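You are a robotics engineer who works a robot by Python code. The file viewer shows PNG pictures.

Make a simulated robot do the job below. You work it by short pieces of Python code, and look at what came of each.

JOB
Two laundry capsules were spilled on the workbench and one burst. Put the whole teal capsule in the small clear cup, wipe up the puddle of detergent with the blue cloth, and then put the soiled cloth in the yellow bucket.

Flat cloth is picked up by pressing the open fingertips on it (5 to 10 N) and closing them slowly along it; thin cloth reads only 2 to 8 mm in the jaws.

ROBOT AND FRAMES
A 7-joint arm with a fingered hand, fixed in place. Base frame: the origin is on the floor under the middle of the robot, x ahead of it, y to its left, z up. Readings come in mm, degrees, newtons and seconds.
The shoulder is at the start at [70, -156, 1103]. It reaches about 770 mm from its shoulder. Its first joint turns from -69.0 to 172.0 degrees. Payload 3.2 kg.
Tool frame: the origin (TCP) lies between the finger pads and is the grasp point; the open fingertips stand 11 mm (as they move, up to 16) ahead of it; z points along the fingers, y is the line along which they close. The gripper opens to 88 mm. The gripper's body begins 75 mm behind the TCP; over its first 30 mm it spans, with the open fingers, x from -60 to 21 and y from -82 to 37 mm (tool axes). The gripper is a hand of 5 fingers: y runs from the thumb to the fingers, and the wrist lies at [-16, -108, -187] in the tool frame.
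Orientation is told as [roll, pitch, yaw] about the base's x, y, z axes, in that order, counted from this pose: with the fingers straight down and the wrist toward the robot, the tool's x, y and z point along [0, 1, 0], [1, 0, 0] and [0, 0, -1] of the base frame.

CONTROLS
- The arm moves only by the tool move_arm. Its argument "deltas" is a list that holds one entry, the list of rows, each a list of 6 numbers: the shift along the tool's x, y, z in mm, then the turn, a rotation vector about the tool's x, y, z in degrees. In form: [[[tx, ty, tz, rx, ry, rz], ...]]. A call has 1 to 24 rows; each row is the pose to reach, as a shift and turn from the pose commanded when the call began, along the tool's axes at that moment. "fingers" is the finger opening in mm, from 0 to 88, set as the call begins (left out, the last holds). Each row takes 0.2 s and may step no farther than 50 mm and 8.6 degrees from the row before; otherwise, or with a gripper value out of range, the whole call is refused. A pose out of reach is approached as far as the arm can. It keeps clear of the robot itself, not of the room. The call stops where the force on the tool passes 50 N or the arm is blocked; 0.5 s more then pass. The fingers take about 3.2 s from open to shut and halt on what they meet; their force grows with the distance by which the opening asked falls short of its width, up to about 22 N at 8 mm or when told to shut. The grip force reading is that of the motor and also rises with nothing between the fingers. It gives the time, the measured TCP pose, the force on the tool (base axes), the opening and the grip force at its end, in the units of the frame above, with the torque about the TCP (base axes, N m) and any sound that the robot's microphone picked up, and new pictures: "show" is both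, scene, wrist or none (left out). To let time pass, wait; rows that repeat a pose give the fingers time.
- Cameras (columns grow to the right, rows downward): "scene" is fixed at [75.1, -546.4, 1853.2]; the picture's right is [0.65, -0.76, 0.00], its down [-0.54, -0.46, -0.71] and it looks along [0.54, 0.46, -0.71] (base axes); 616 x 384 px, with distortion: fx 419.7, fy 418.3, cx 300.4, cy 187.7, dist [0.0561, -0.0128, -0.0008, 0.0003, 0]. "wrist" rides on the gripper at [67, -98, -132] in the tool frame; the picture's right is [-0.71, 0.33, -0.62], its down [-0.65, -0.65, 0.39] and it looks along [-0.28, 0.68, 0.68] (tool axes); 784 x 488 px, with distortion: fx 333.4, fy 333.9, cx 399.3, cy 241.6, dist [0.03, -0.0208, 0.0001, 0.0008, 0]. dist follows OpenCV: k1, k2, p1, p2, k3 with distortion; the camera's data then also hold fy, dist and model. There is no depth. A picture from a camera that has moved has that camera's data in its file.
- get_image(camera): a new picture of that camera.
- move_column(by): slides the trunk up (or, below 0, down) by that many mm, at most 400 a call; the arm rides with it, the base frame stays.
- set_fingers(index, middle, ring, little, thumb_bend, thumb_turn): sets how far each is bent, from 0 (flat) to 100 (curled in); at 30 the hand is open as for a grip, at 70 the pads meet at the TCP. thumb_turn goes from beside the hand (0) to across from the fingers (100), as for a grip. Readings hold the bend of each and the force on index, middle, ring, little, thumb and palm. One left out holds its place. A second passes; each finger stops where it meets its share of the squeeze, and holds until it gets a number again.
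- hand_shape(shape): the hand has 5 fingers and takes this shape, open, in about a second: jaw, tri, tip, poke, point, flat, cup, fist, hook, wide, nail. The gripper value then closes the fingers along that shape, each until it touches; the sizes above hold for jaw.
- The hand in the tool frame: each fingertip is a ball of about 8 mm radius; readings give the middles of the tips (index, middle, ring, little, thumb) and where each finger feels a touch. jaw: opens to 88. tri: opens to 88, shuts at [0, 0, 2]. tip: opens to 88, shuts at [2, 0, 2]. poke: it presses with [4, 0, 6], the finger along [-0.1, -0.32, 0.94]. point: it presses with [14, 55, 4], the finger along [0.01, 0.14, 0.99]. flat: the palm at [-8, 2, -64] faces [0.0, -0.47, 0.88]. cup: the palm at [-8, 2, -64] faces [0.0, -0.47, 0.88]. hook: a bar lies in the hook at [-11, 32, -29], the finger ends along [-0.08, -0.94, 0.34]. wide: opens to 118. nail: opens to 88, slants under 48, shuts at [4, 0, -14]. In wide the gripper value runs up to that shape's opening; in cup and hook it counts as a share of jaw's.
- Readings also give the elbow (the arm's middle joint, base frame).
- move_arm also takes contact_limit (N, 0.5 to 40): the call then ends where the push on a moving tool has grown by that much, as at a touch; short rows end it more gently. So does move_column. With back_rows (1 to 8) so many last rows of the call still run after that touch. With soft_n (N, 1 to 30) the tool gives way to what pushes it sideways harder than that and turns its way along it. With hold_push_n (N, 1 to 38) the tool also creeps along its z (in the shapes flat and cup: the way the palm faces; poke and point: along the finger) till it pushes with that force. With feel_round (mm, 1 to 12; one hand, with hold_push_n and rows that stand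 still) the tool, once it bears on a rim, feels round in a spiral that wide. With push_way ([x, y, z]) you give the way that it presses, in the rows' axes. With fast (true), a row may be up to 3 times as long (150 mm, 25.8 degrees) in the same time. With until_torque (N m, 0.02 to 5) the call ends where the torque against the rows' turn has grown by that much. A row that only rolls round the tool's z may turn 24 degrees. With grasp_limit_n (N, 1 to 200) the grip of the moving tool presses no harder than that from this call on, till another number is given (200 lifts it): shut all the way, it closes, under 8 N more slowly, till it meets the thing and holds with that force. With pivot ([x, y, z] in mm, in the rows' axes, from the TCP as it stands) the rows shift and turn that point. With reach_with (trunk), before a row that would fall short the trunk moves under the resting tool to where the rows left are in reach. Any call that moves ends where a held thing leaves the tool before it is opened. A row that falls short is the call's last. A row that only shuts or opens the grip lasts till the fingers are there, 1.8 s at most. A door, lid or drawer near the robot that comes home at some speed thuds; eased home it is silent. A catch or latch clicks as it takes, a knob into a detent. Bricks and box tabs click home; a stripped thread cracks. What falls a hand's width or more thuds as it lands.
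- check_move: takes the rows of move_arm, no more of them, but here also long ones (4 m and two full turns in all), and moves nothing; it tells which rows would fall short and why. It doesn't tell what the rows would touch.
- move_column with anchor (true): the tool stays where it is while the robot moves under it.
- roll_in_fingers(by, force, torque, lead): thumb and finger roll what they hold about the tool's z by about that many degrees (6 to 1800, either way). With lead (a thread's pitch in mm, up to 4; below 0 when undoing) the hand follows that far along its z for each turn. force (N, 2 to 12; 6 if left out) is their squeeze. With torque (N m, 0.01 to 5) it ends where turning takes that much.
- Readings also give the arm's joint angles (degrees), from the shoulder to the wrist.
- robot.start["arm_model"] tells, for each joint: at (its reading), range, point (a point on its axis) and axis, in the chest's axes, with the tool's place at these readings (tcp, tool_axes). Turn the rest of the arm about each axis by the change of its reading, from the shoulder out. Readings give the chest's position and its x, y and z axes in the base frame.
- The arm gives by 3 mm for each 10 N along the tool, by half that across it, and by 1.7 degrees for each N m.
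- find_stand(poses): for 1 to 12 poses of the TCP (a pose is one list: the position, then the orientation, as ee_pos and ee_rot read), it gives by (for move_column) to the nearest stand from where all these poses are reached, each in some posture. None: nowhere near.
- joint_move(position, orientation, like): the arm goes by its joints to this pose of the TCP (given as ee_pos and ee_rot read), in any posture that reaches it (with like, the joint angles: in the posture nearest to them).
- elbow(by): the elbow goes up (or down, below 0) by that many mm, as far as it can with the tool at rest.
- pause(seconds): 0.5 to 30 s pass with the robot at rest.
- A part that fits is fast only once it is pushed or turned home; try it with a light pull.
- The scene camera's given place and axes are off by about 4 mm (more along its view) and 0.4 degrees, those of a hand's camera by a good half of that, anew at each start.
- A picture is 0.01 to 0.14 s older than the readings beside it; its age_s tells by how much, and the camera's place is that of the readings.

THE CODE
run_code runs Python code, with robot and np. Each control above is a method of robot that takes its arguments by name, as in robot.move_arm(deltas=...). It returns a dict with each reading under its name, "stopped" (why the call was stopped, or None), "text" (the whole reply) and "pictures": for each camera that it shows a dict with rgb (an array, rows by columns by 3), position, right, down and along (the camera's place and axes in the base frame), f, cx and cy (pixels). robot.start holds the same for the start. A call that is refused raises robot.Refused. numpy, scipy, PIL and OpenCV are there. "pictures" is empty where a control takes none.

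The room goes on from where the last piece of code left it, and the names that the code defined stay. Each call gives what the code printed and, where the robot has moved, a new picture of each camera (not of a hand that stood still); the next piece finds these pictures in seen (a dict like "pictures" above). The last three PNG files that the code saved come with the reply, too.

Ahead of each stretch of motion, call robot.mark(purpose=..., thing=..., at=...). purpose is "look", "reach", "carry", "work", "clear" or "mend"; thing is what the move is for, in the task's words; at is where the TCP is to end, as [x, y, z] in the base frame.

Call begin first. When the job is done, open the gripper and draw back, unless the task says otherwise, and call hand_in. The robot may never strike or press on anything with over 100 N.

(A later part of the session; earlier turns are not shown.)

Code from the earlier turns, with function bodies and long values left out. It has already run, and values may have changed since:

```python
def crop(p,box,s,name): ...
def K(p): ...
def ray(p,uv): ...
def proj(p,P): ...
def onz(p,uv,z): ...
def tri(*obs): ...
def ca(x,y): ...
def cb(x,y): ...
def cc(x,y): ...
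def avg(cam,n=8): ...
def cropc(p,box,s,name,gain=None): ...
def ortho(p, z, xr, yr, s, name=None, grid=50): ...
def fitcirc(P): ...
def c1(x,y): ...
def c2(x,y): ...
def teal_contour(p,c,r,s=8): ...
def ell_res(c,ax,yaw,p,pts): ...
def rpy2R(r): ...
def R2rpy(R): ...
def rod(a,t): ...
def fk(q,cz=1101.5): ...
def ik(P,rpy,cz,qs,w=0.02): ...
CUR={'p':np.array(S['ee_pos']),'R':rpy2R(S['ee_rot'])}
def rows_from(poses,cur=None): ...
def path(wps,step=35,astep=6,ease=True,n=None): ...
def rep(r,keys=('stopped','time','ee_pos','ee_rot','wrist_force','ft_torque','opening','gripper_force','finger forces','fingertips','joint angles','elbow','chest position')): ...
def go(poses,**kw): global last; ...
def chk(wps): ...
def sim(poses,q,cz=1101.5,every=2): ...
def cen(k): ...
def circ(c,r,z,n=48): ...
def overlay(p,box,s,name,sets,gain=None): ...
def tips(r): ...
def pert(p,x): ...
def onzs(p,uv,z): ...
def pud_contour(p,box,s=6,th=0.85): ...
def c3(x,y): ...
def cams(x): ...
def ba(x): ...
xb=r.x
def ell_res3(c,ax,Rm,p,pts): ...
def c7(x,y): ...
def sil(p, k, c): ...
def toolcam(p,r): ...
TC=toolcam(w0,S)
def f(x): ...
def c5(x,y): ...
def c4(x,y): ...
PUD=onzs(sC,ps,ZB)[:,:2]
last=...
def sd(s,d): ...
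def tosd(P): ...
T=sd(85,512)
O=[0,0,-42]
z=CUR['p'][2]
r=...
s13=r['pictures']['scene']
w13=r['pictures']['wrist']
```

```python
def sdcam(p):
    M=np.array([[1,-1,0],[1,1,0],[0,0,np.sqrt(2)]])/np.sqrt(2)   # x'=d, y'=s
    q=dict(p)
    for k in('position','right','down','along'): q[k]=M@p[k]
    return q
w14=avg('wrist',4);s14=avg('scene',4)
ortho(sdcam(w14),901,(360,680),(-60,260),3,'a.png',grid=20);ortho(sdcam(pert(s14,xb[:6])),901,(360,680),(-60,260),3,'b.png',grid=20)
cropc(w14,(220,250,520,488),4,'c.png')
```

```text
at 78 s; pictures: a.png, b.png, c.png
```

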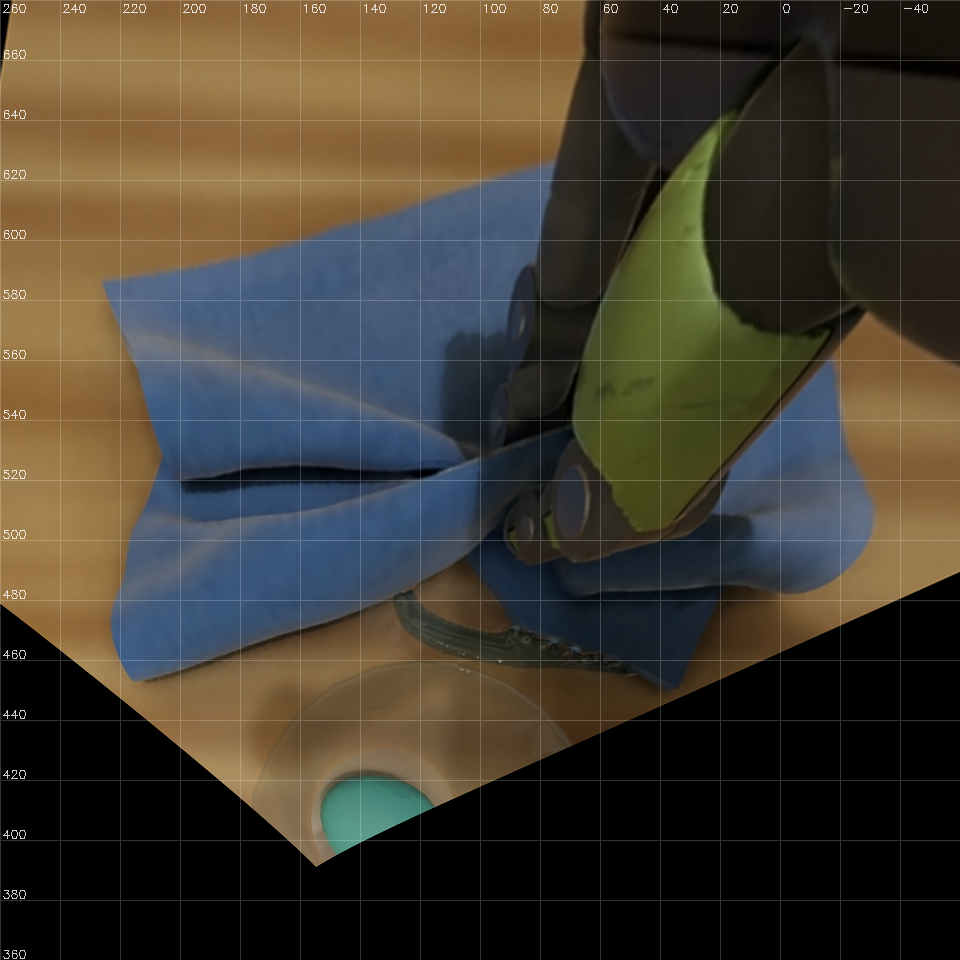

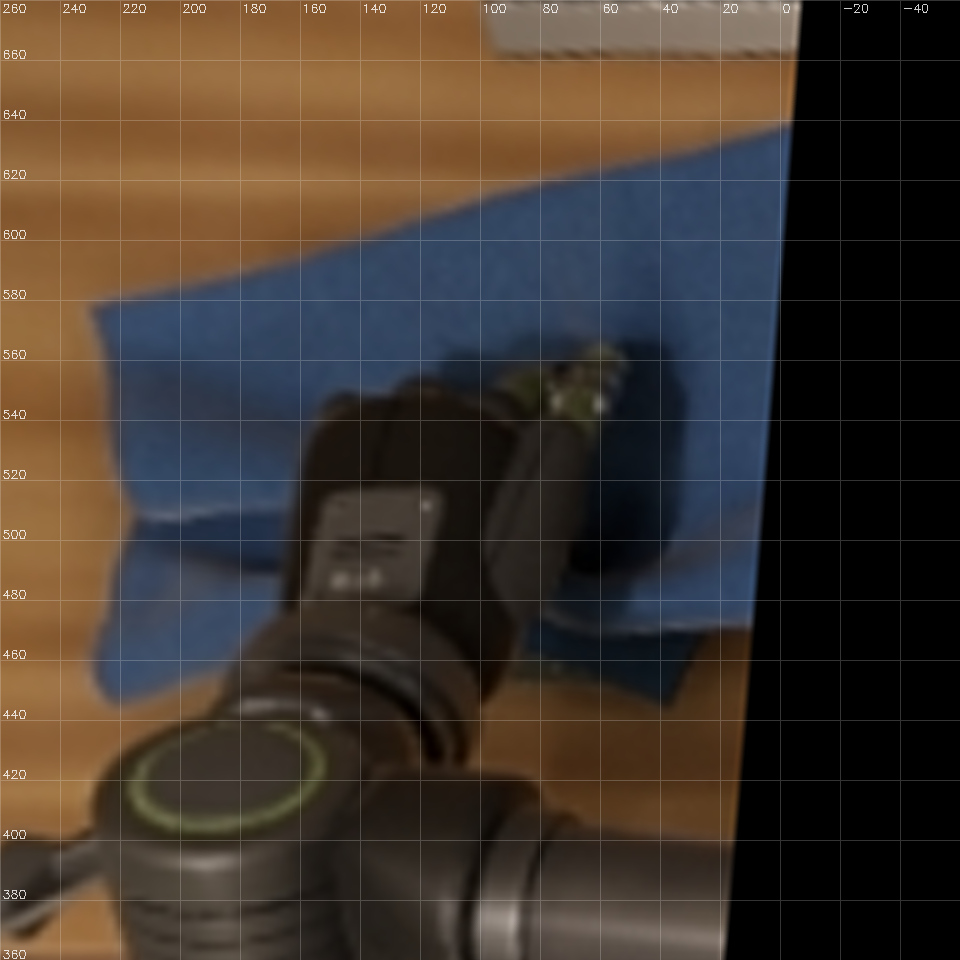

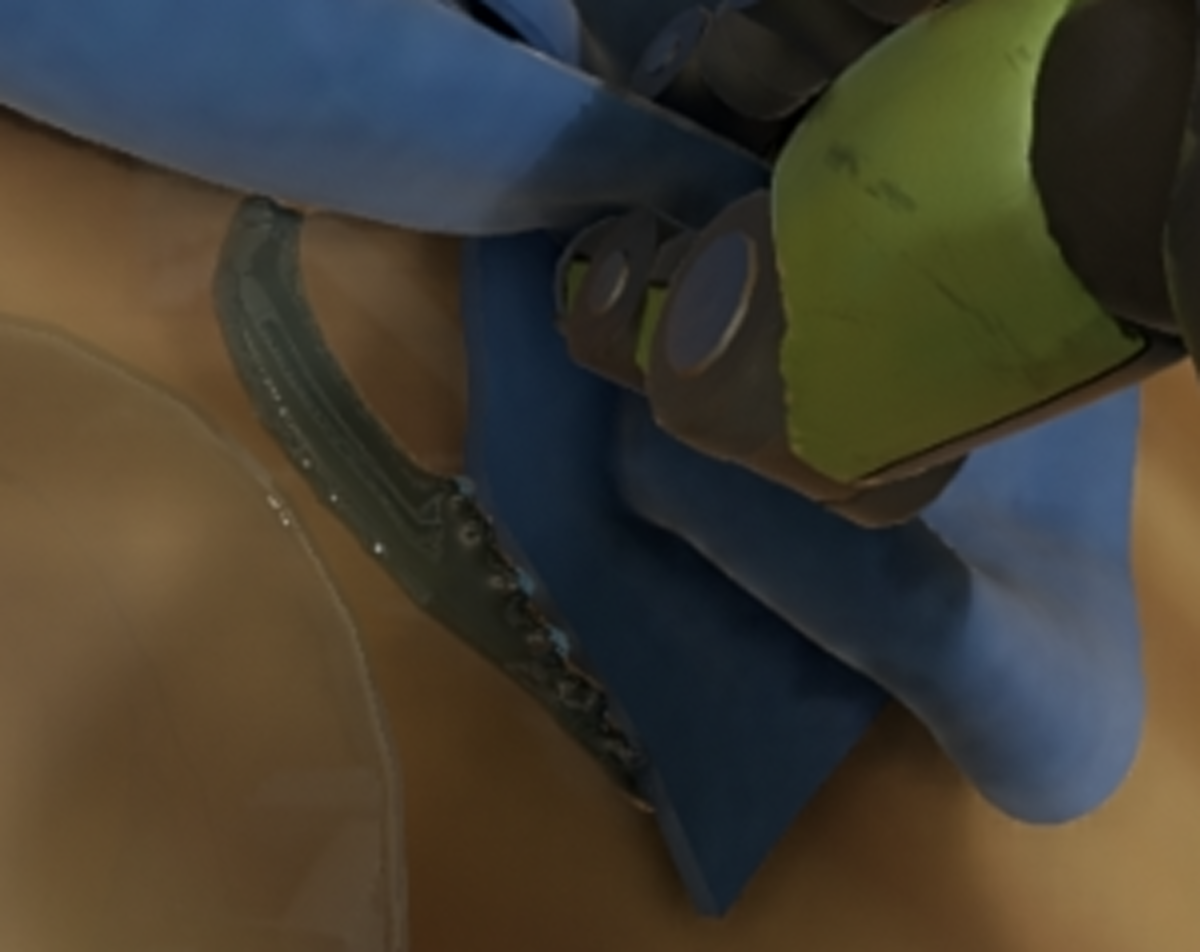

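```python
last=r=robot.pause(seconds=3);rep(r,('ee_pos','opening'))
w15=avg('wrist',4)
cropc(w15,(220,250,520,488),4,'c.png')
```

```text
ee_pos [422.8, -301.1, 915.8]
opening 7.1
* mean force [0.39, 1.24, 3.4]
at 81 s; pictures: scene, wrist, c.png
```

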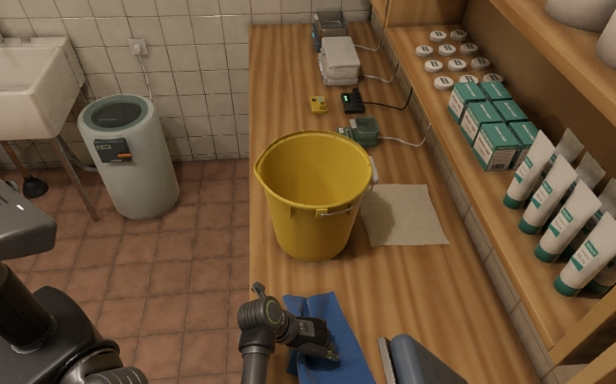

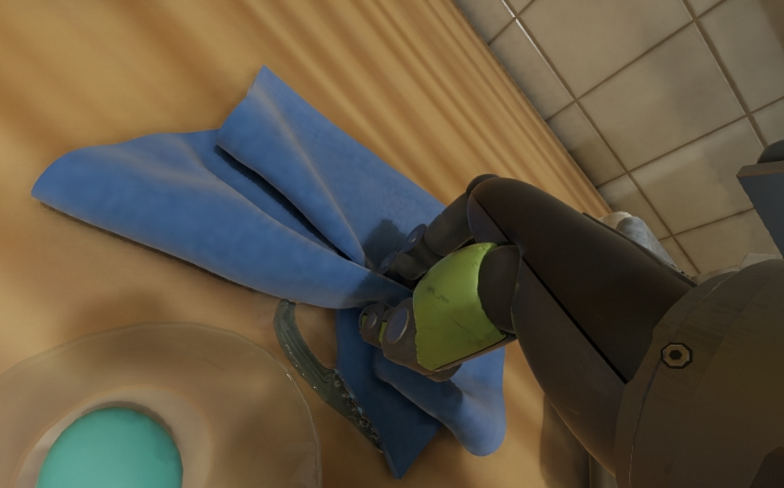

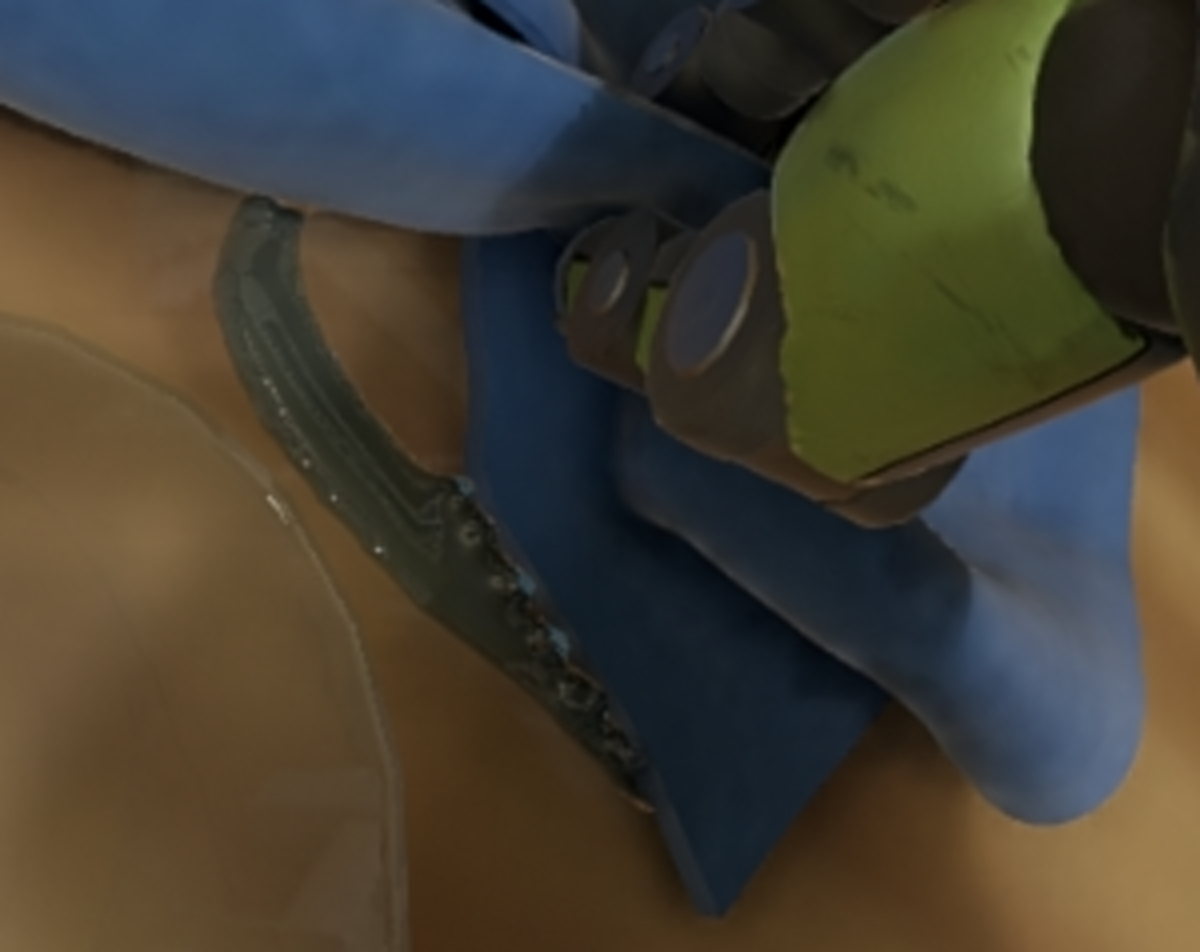

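```python
T=sd(118,496)
robot.mark(purpose='work',thing='puddle of detergent',at=[float(T[0]),float(T[1]),916])
r=go(path([[*sd(90,514),940,*O],[*sd(112,506),948,*O]],step=10),show='both');rep(r,('stopped','ee_pos','opening','joint angles'))
w16=avg('wrist',3);s16=avg('scene',3)
ortho(sdcam(w16),901,(360,680),(-60,260),3,'a.png',grid=20);ortho(sdcam(pert(s16,xb[:6])),901,(360,680),(-60,260),3,'b.png',grid=20)
```

```text
stopped None
ee_pos [436.3, -280.5, 945.4]
opening 6.8
joint angles [130.3, 87.2, 55.9, 130.6, 58.7, 90.2, -96.1]
* joints allow a turn about the tool's z of [290.0, -50.0]
at 84 s; pictures: scene, wrist, a.png, b.png
```

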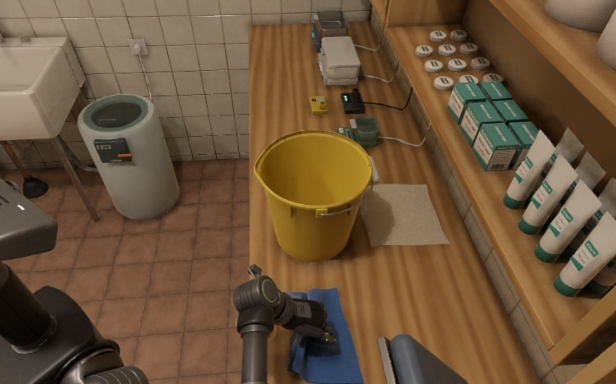

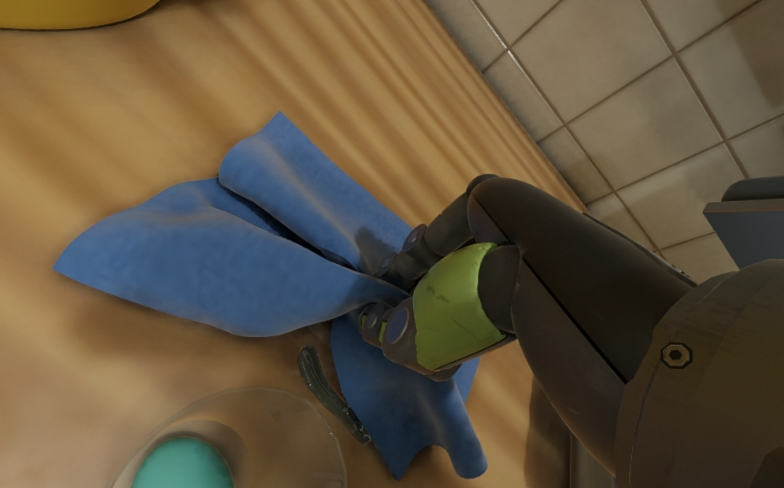

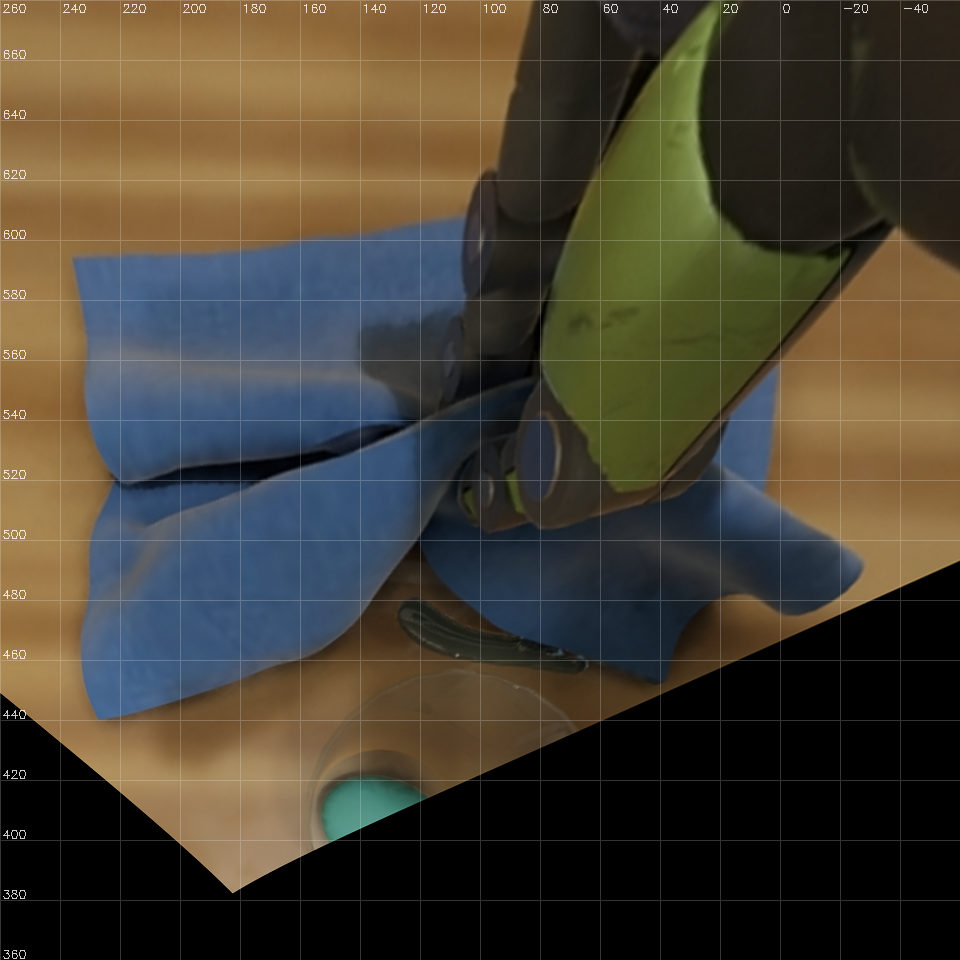

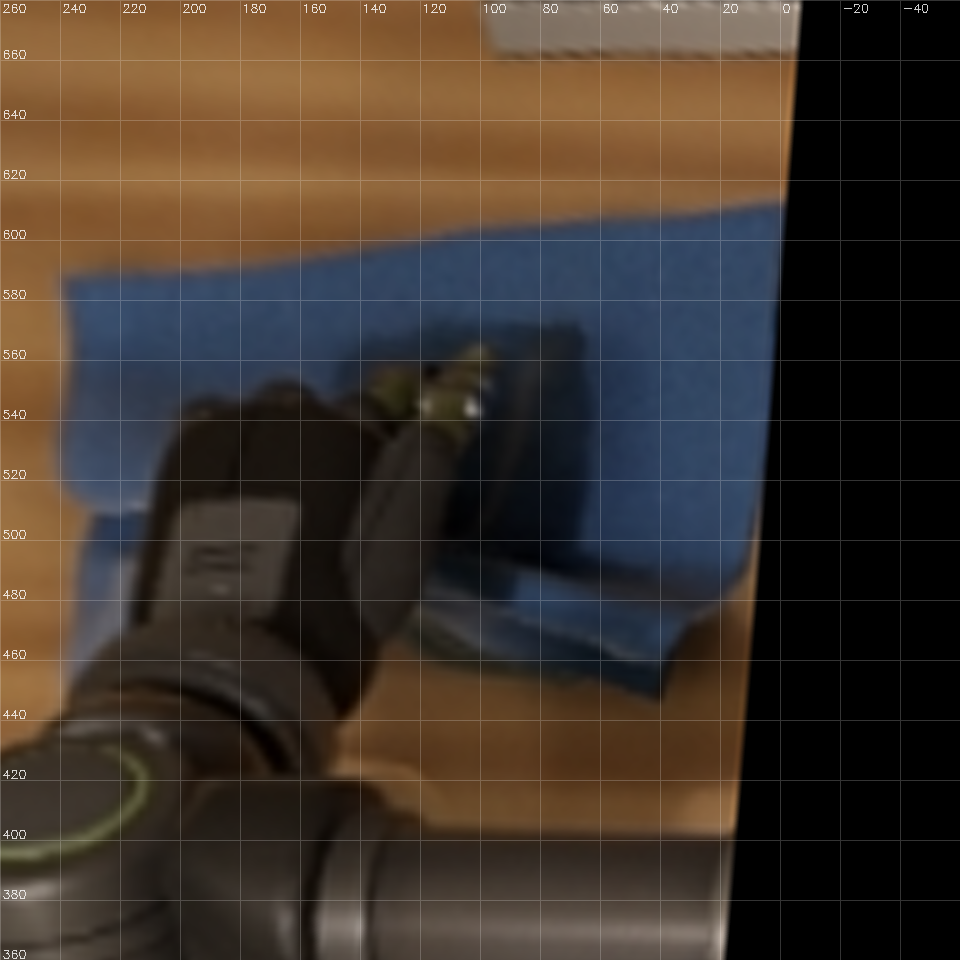

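```python
L=[[*sd(-51,d),z] for d in range(440,721,20) for z in (947,982)]
overlay(w16,(440,170,784,488),3,'a.png',[(L,(255,0,0))],1.5)
print(tosd([onz(w16,q,z) for q in[(572,436),(572,487)] for z in (900,947,982)]))
chk([[*sd(60,495),938,-6,0,-52],[*sd(30,472),925,-10,0,-56],[*sd(30,472),913,-10,0,-56],[*sd(45,500),913,-10,0,-54]])
```

```text
[[-129.9  565.8]
 [ -49.4  523.6]
 [  10.5  492.2]
 [-130.9  525.2]
 [ -50.1  493.8]
 [  10.   470.4]]
every row is in reach
fingertips at the last pose, as now bent (base frame): [[396.0, -323.0, 912.0], [381.0, -329.0, 910.0], [389.0, -370.0, 917.0], [379.0, -383.0, 940.0], [379.0, -309.0, 912.0]]
at 84 s; pictures: scene, wrist, a.png
```

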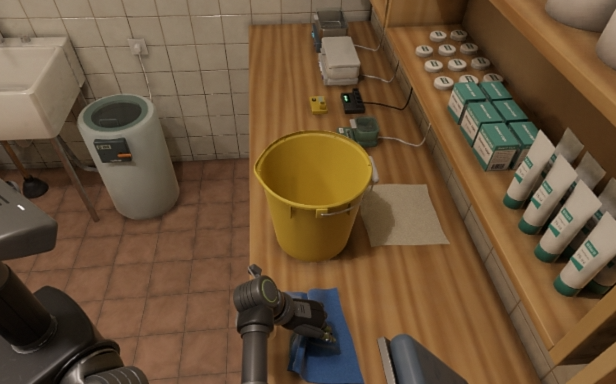

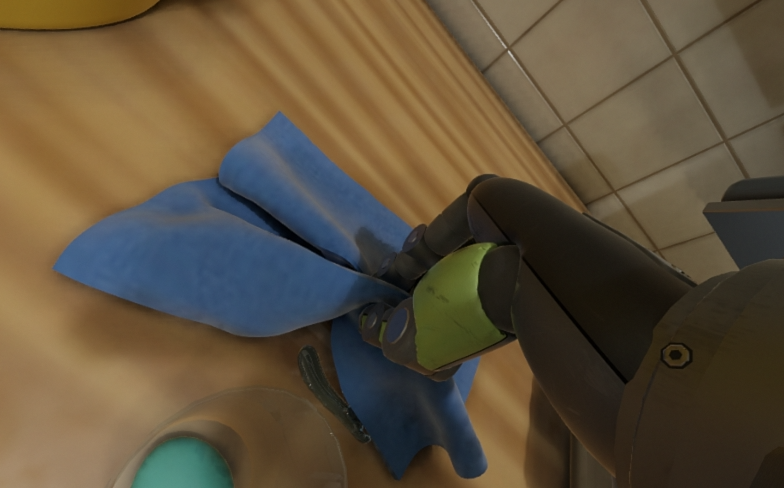

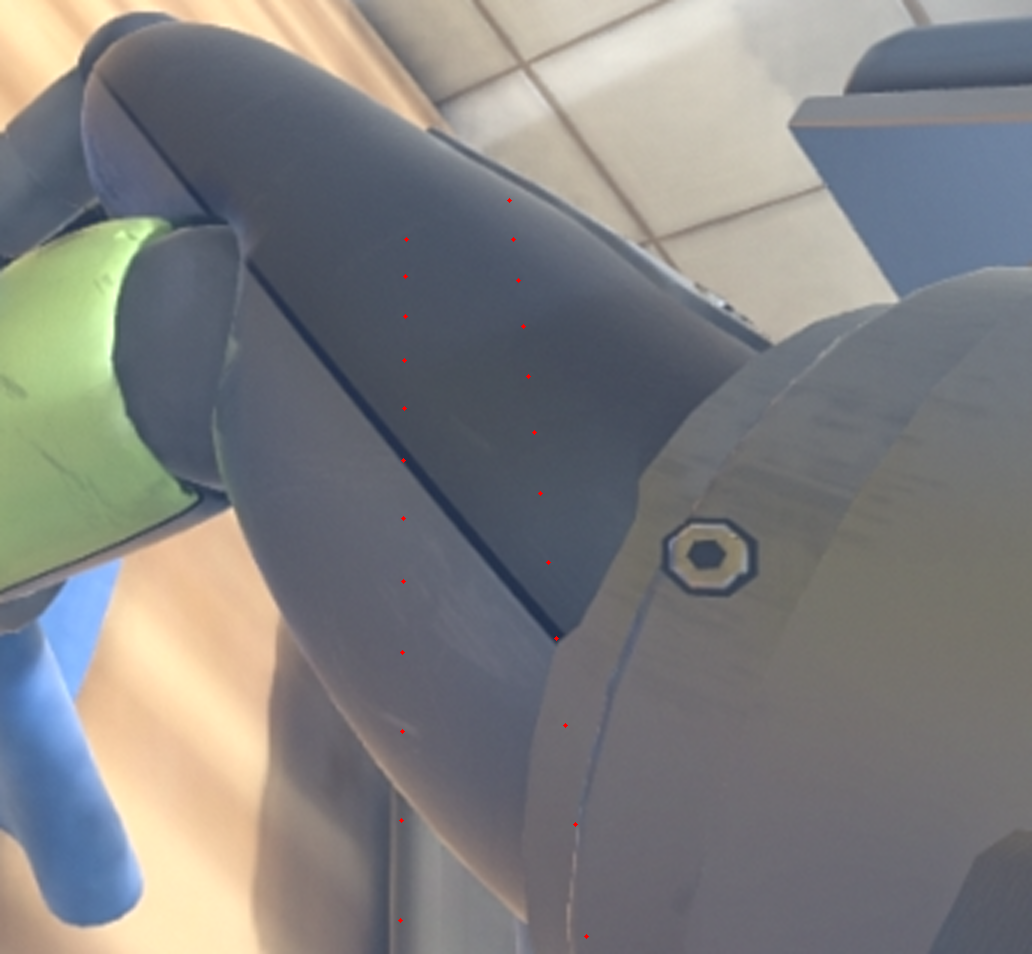

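```python
T=sd(35,474)
robot.mark(purpose='work',thing='puddle of detergent',at=[float(T[0]),float(T[1]),915])
r=go(path([[*sd(58,494),928,-7,0,-52]],step=8,astep=2.5),show='both');rep(r,('stopped','ee_pos','opening','joint angles','wrist_force'))
def look(n=2):
    global wl,sl
    wl=avg('wrist',n);sl=avg('scene',n)
    ortho(sdcam(wl),901,(360,680),(-60,260),3,'a.png',grid=20);ortho(sdcam(pert(sl,xb[:6])),901,(360,680),(-60,260),3,'b.png',grid=20)
look()
```

```text
stopped None
ee_pos [390.7, -308.6, 929.4]
opening 6.8
joint angles [129.1, 92.2, 54.2, 135.3, 54.1, 101.6, -91.9]
wrist_force [-0.1, -0.7, -0.7]
* joints allow a turn about the tool's z of [290.0, -60.0]
at 86 s; pictures: scene, wrist, a.png, b.png
```

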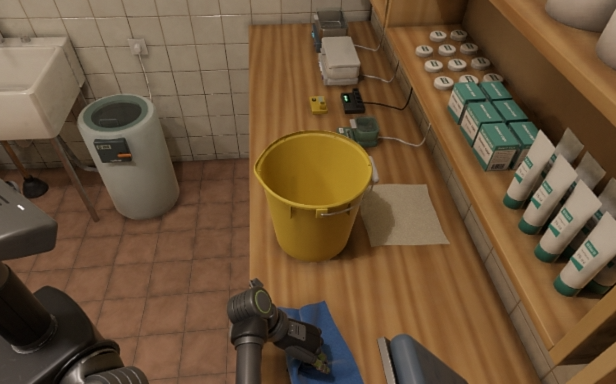

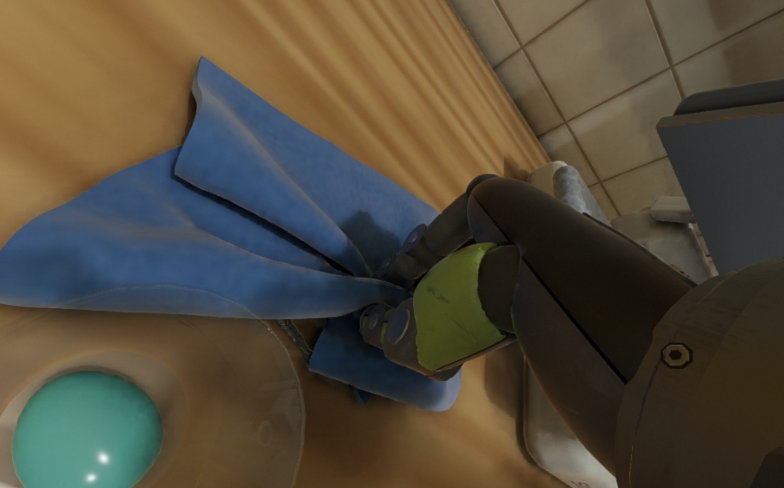

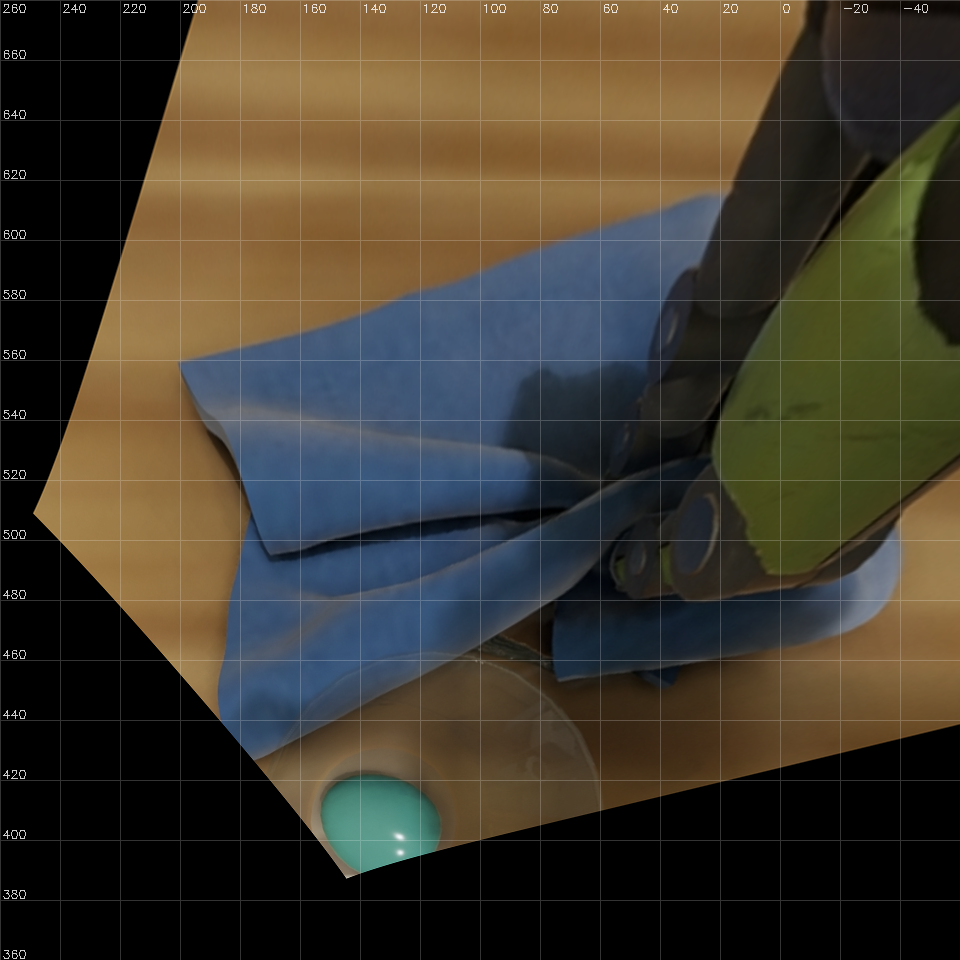

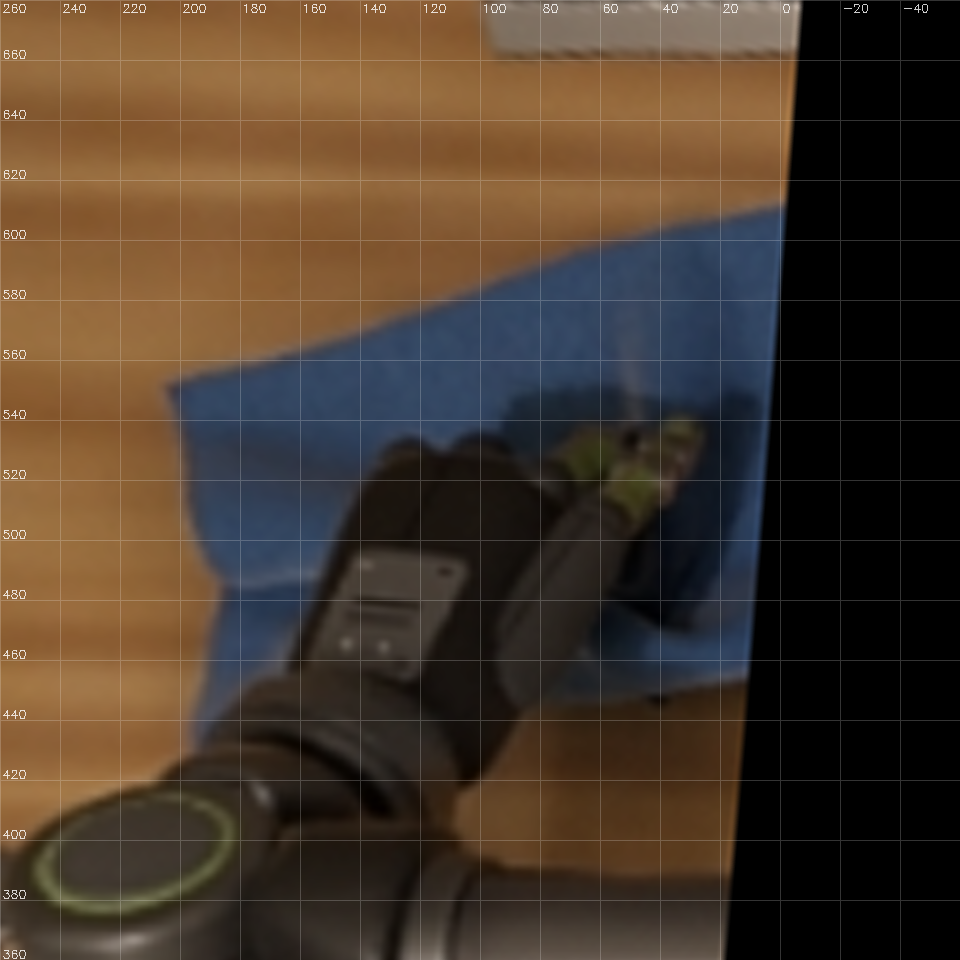

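```python
T=sd(122,530)
robot.mark(purpose='work',thing='puddle of detergent',at=[float(T[0]),float(T[1]),915])
r=go(path([[*sd(66,493),915,-5,0,-51]],n=5,ease=False),contact_limit=5,show='wrist');rep(r,('stopped','ee_pos','wrist_force'))
ortho(sdcam(r['pictures']['wrist']),901,(360,680),(-60,260),3,'c.png',grid=20)
z=CUR['p'][2]
r=go(path([[*sd(92,495),z,-3,0,-48],[*sd(116,502),z,0,0,-44],[*sd(126,528),z,0,0,-42]],n=16,ease=False),hold_push_n=5,show='both');rep(r,('stopped','ee_pos','opening','wrist_force'))
look()
```

```text
stopped None
ee_pos [395.5, -301.4, 916.5]
wrist_force [0.2, -1.8, 3.7]
* joints allow a turn about the tool's z of [280.0, -60.0]
stopped None
ee_pos [462.0, -282.6, 915.7]
opening 6.8
wrist_force [-2.0, 0.8, 4.8]
* joints allow a turn about the tool's z of [290.0, -50.0]
at 93 s; pictures: scene, wrist, c.png, a.png, b.png
```

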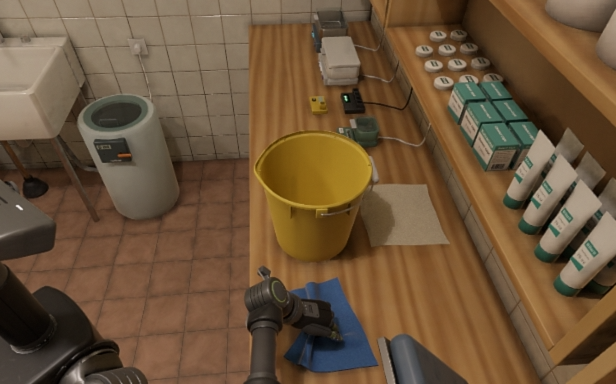

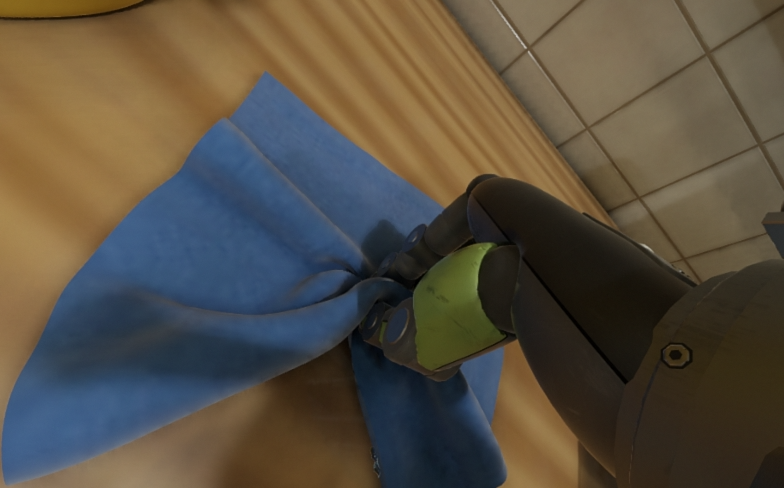

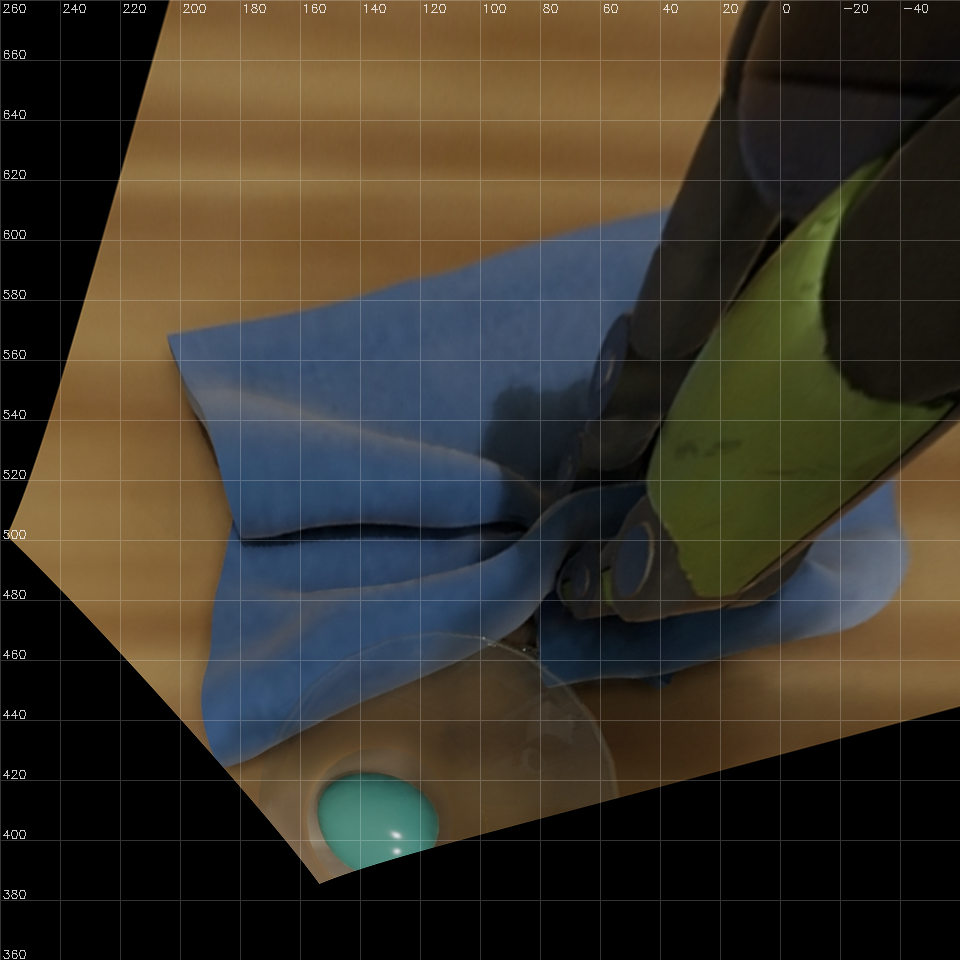

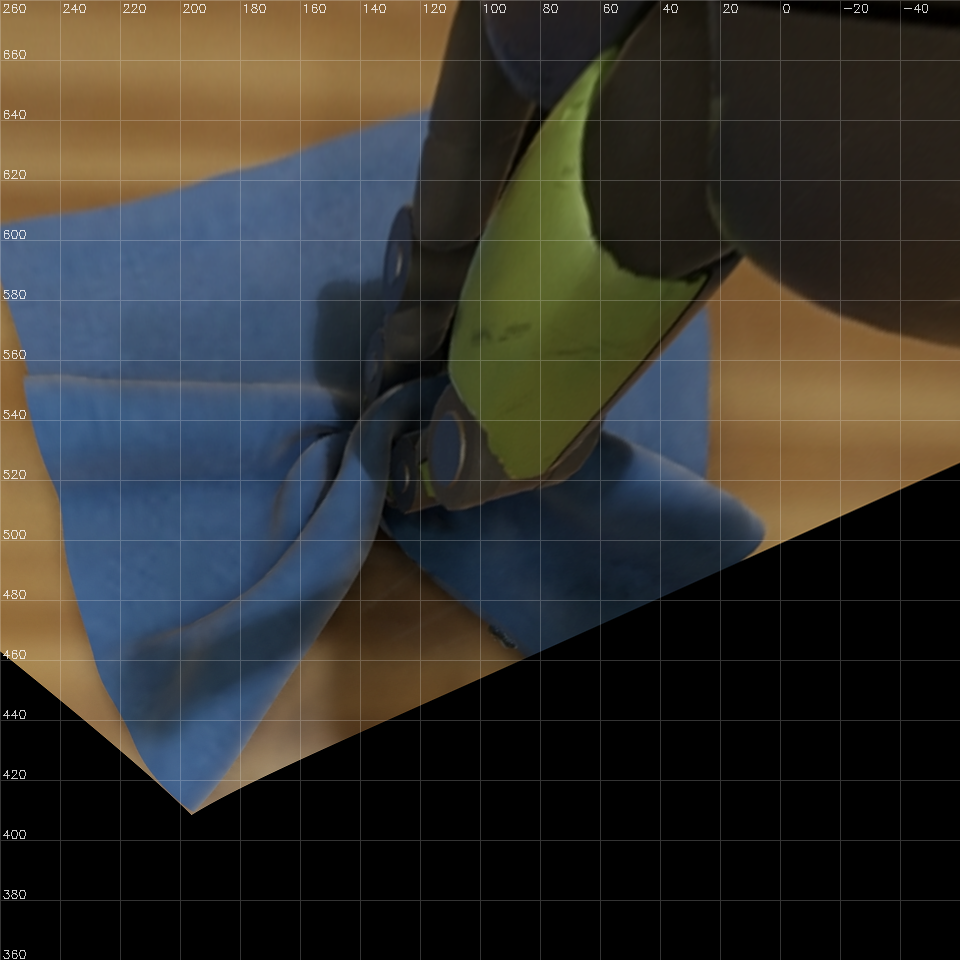

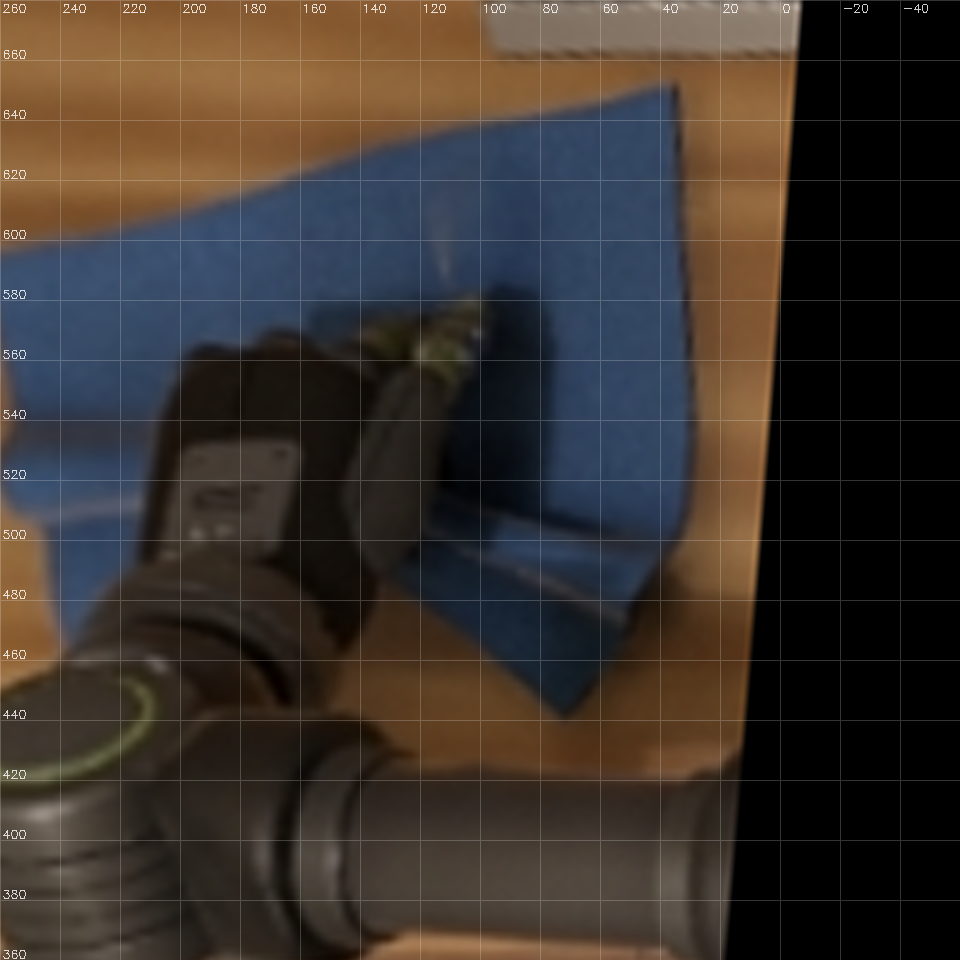

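```python
T=sd(155,640)
robot.mark(purpose='work',thing='puddle of detergent',at=[float(T[0]),float(T[1]),915])
z=CUR['p'][2]
r=go(path([[*sd(152,526),z,0,0,-42],[*sd(166,550),z,0,0,-41],[*sd(165,595),z,0,0,-39],[*sd(155,640),z,0,0,-37]],n=24,ease=False),hold_push_n=5,show='both');rep(r,('stopped','ee_pos','opening','wrist_force','joint angles','elbow'))
look(4)
```

```text
stopped None
ee_pos [565.0, -341.9, 916.7]
opening 6.8
wrist_force [-1.2, 0.9, 4.8]
joint angles [121.3, 67.0, 51.7, 93.9, 66.0, 63.7, -109.6]
elbow [179.8, -375.9, 1147.7]
* joints allow a turn about the tool's z of [90.0, -40.0]
at 98 s; pictures: scene, wrist, a.png, b.png
```

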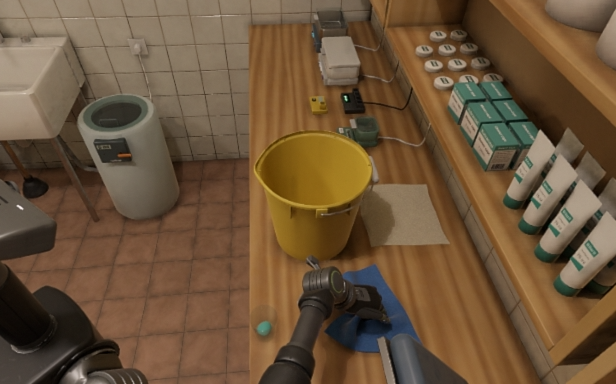

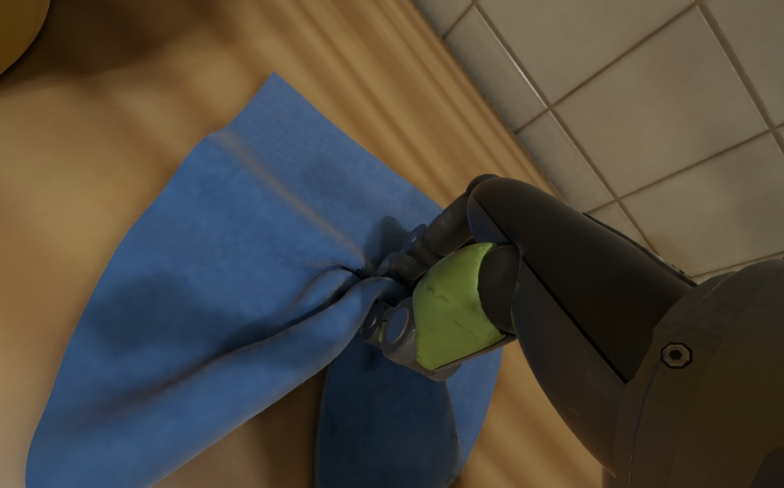

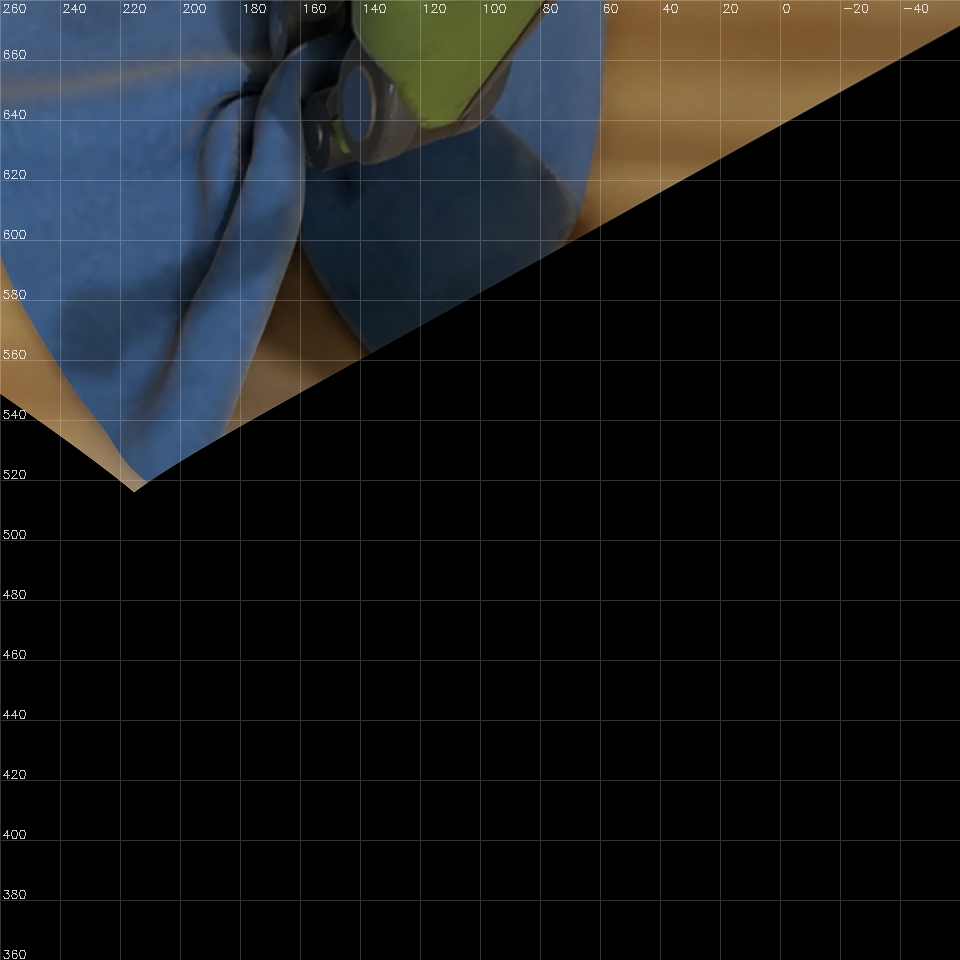

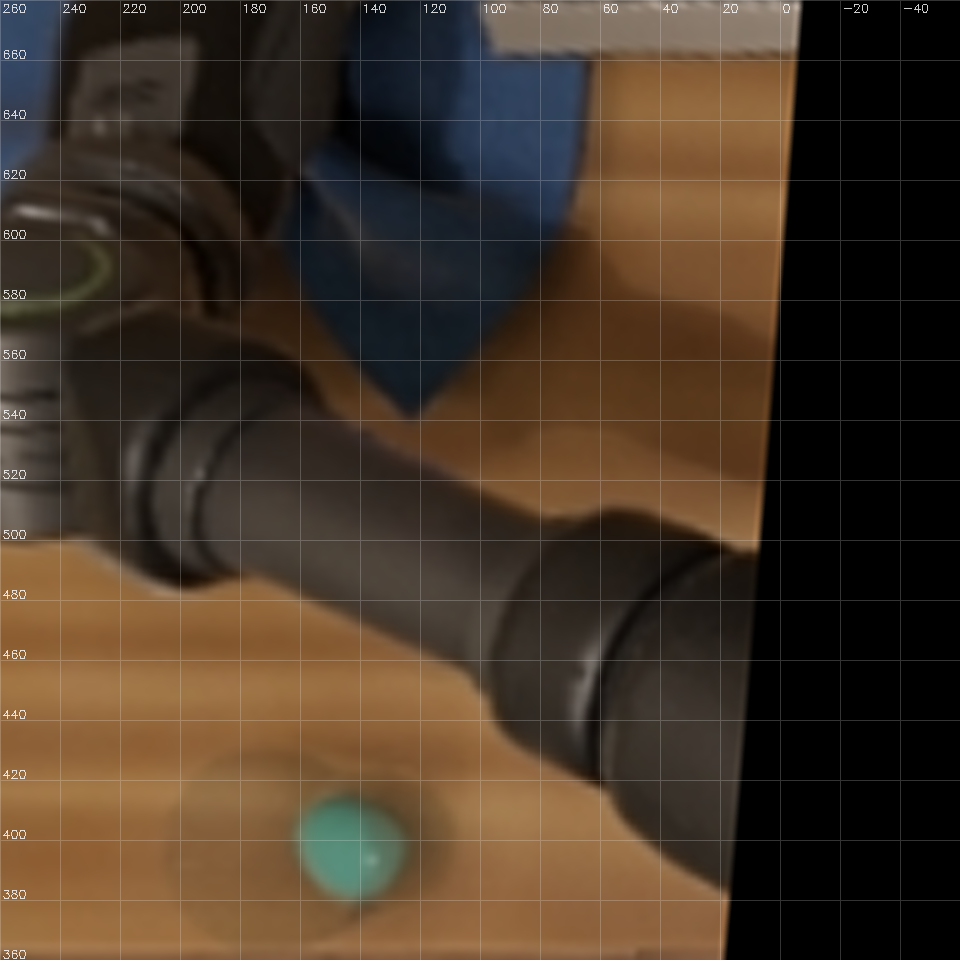

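```python
W1=[[*sd(156,630),1010,0,-4,-36],[*sd(152,600),1160,0,-17,-31],[*sd(165,565),1320,0,-34,-23],[*sd(235,548),1385,0,-43,-14],[*sd(350,540),1385,0,-48,-3]]
W2=[[680,-82,1365,0,-46,3],[683,-82,1250,0,-33,3],[683,-82,1140,0,-20,3]]
chk(W1+W2)
q=sim(path(W1+W2,step=35),np.array(last['joint angles']),1101,3)
```

```text
every row is in reach
fingertips at the last pose, as now bent (base frame): [[687.0, -76.0, 1137.0], [686.0, -91.0, 1131.0], [721.0, -108.0, 1148.0], [720.0, -127.0, 1168.0], [668.0, -82.0, 1129.0]]
[ 563.5 -340.9  935. ] [  0.2  -0.9 -37. ] [ 123.3   67.4   52.6   94.5   66.5   65.8 -110.7] 0.0 elbow [ 176.  -376.4 1150.9] wrist [ 464.8 -287.6 1119.9]
[ 556.8 -335.9 1001.3] [  0.   -3.6 -36.1] [ 130.5   68.8   55.7   97.3   67.7   73.2 -114.6] 0.0 elbow [ 164.7 -378.9 1161.6] wrist [ 450.7 -278.6 1180.9]
[ 544.4 -327.7 1081.4] [  0.1 -10.2 -33.7] [ 138.5   70.7   59.8  101.6   66.5   79.5 -118.4] 0.0 elbow [ 149.8 -382.1 1170.7] wrist [ 419.5 -264.4 1246.2]
[ 530.3 -315.  1171.9] [  0.1 -18.2 -30.4] [ 146.1   69.4   64.7  102.6   66.7   83.9 -123.4] 0.0 elbow [ 141.7 -379.2 1186.9] wrist [ 383.3 -247.6 1315.5]
[ 518.6 -297.2 1273.5] [  0.3 -28.6 -25.7] [ 152.4   65.    70.2   98.7   67.4   83.5 -129.7] 0.0 elbow [ 137.9 -369.5 1211.3] wrist [ 345.4 -232.9 1386. ]
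[ 530.1 -254.9 1363.8] [  0.2 -38.7 -18.4] [ 153.8   55.4   74.7   88.8   68.9   76.5 -134.6] 0.0 elbow [ 148.5 -344.6 1244.8] wrist [ 334.2 -207.4 1442.1]
[ 588.5 -178.7 1385. ] [  0.2 -45.5  -8.7] [ 147.    44.8   76.4   80.4   68.    62.5 -132.8] 0.0 elbow [ 181.9 -311.1 1261.8] wrist [ 379.7 -163.8 1439.1]
[ 663.5  -98.2 1377.6] [ -0.  -46.9   0.3] [ 136.6   28.3   78.4   60.6   71.3   49.6 -137.4] 0.0 elbow [ 233.  -249.  1266.1] wrist [ 453.5 -115.4 1426.6]
[ 682.3  -82.  1315.1] [ -0.  -39.4   3. ] [ 131.4   27.2   78.4   60.1   75.7   49.8 -140.3] 0.0 elbow [ 248.5 -244.8 1251.7] wrist [ 481.6 -108.7 1391. ]
[ 683.   -82.  1225.2] [ -0.  -30.1   3. ] [ 127.2   31.1   75.6   68.3   76.5   51.9 -136.9] 0.0 elbow [ 254.5 -260.7 1233. ] wrist [ 497.2 -107.9 1332.9]
[ 683.   -82.  1158.4] [  0.  -22.2   3. ] [ 123.    31.6   74.    69.7   79.    53.4 -137.3] 0.0 elbow [ 263.3 -262.6 1218. ] wrist [ 513.8 -107.  1290.7]
[ 683.  -82. 1140.] [  0. -20.   3.] [ 121.7   31.4   73.6   69.6   79.8   53.7 -137.6] 0.0 elbow [ 266.2 -262.1 1213.5] wrist [ 518.9 -106.8 1278.7]
at 98 s; pictures: scene, wrist
```

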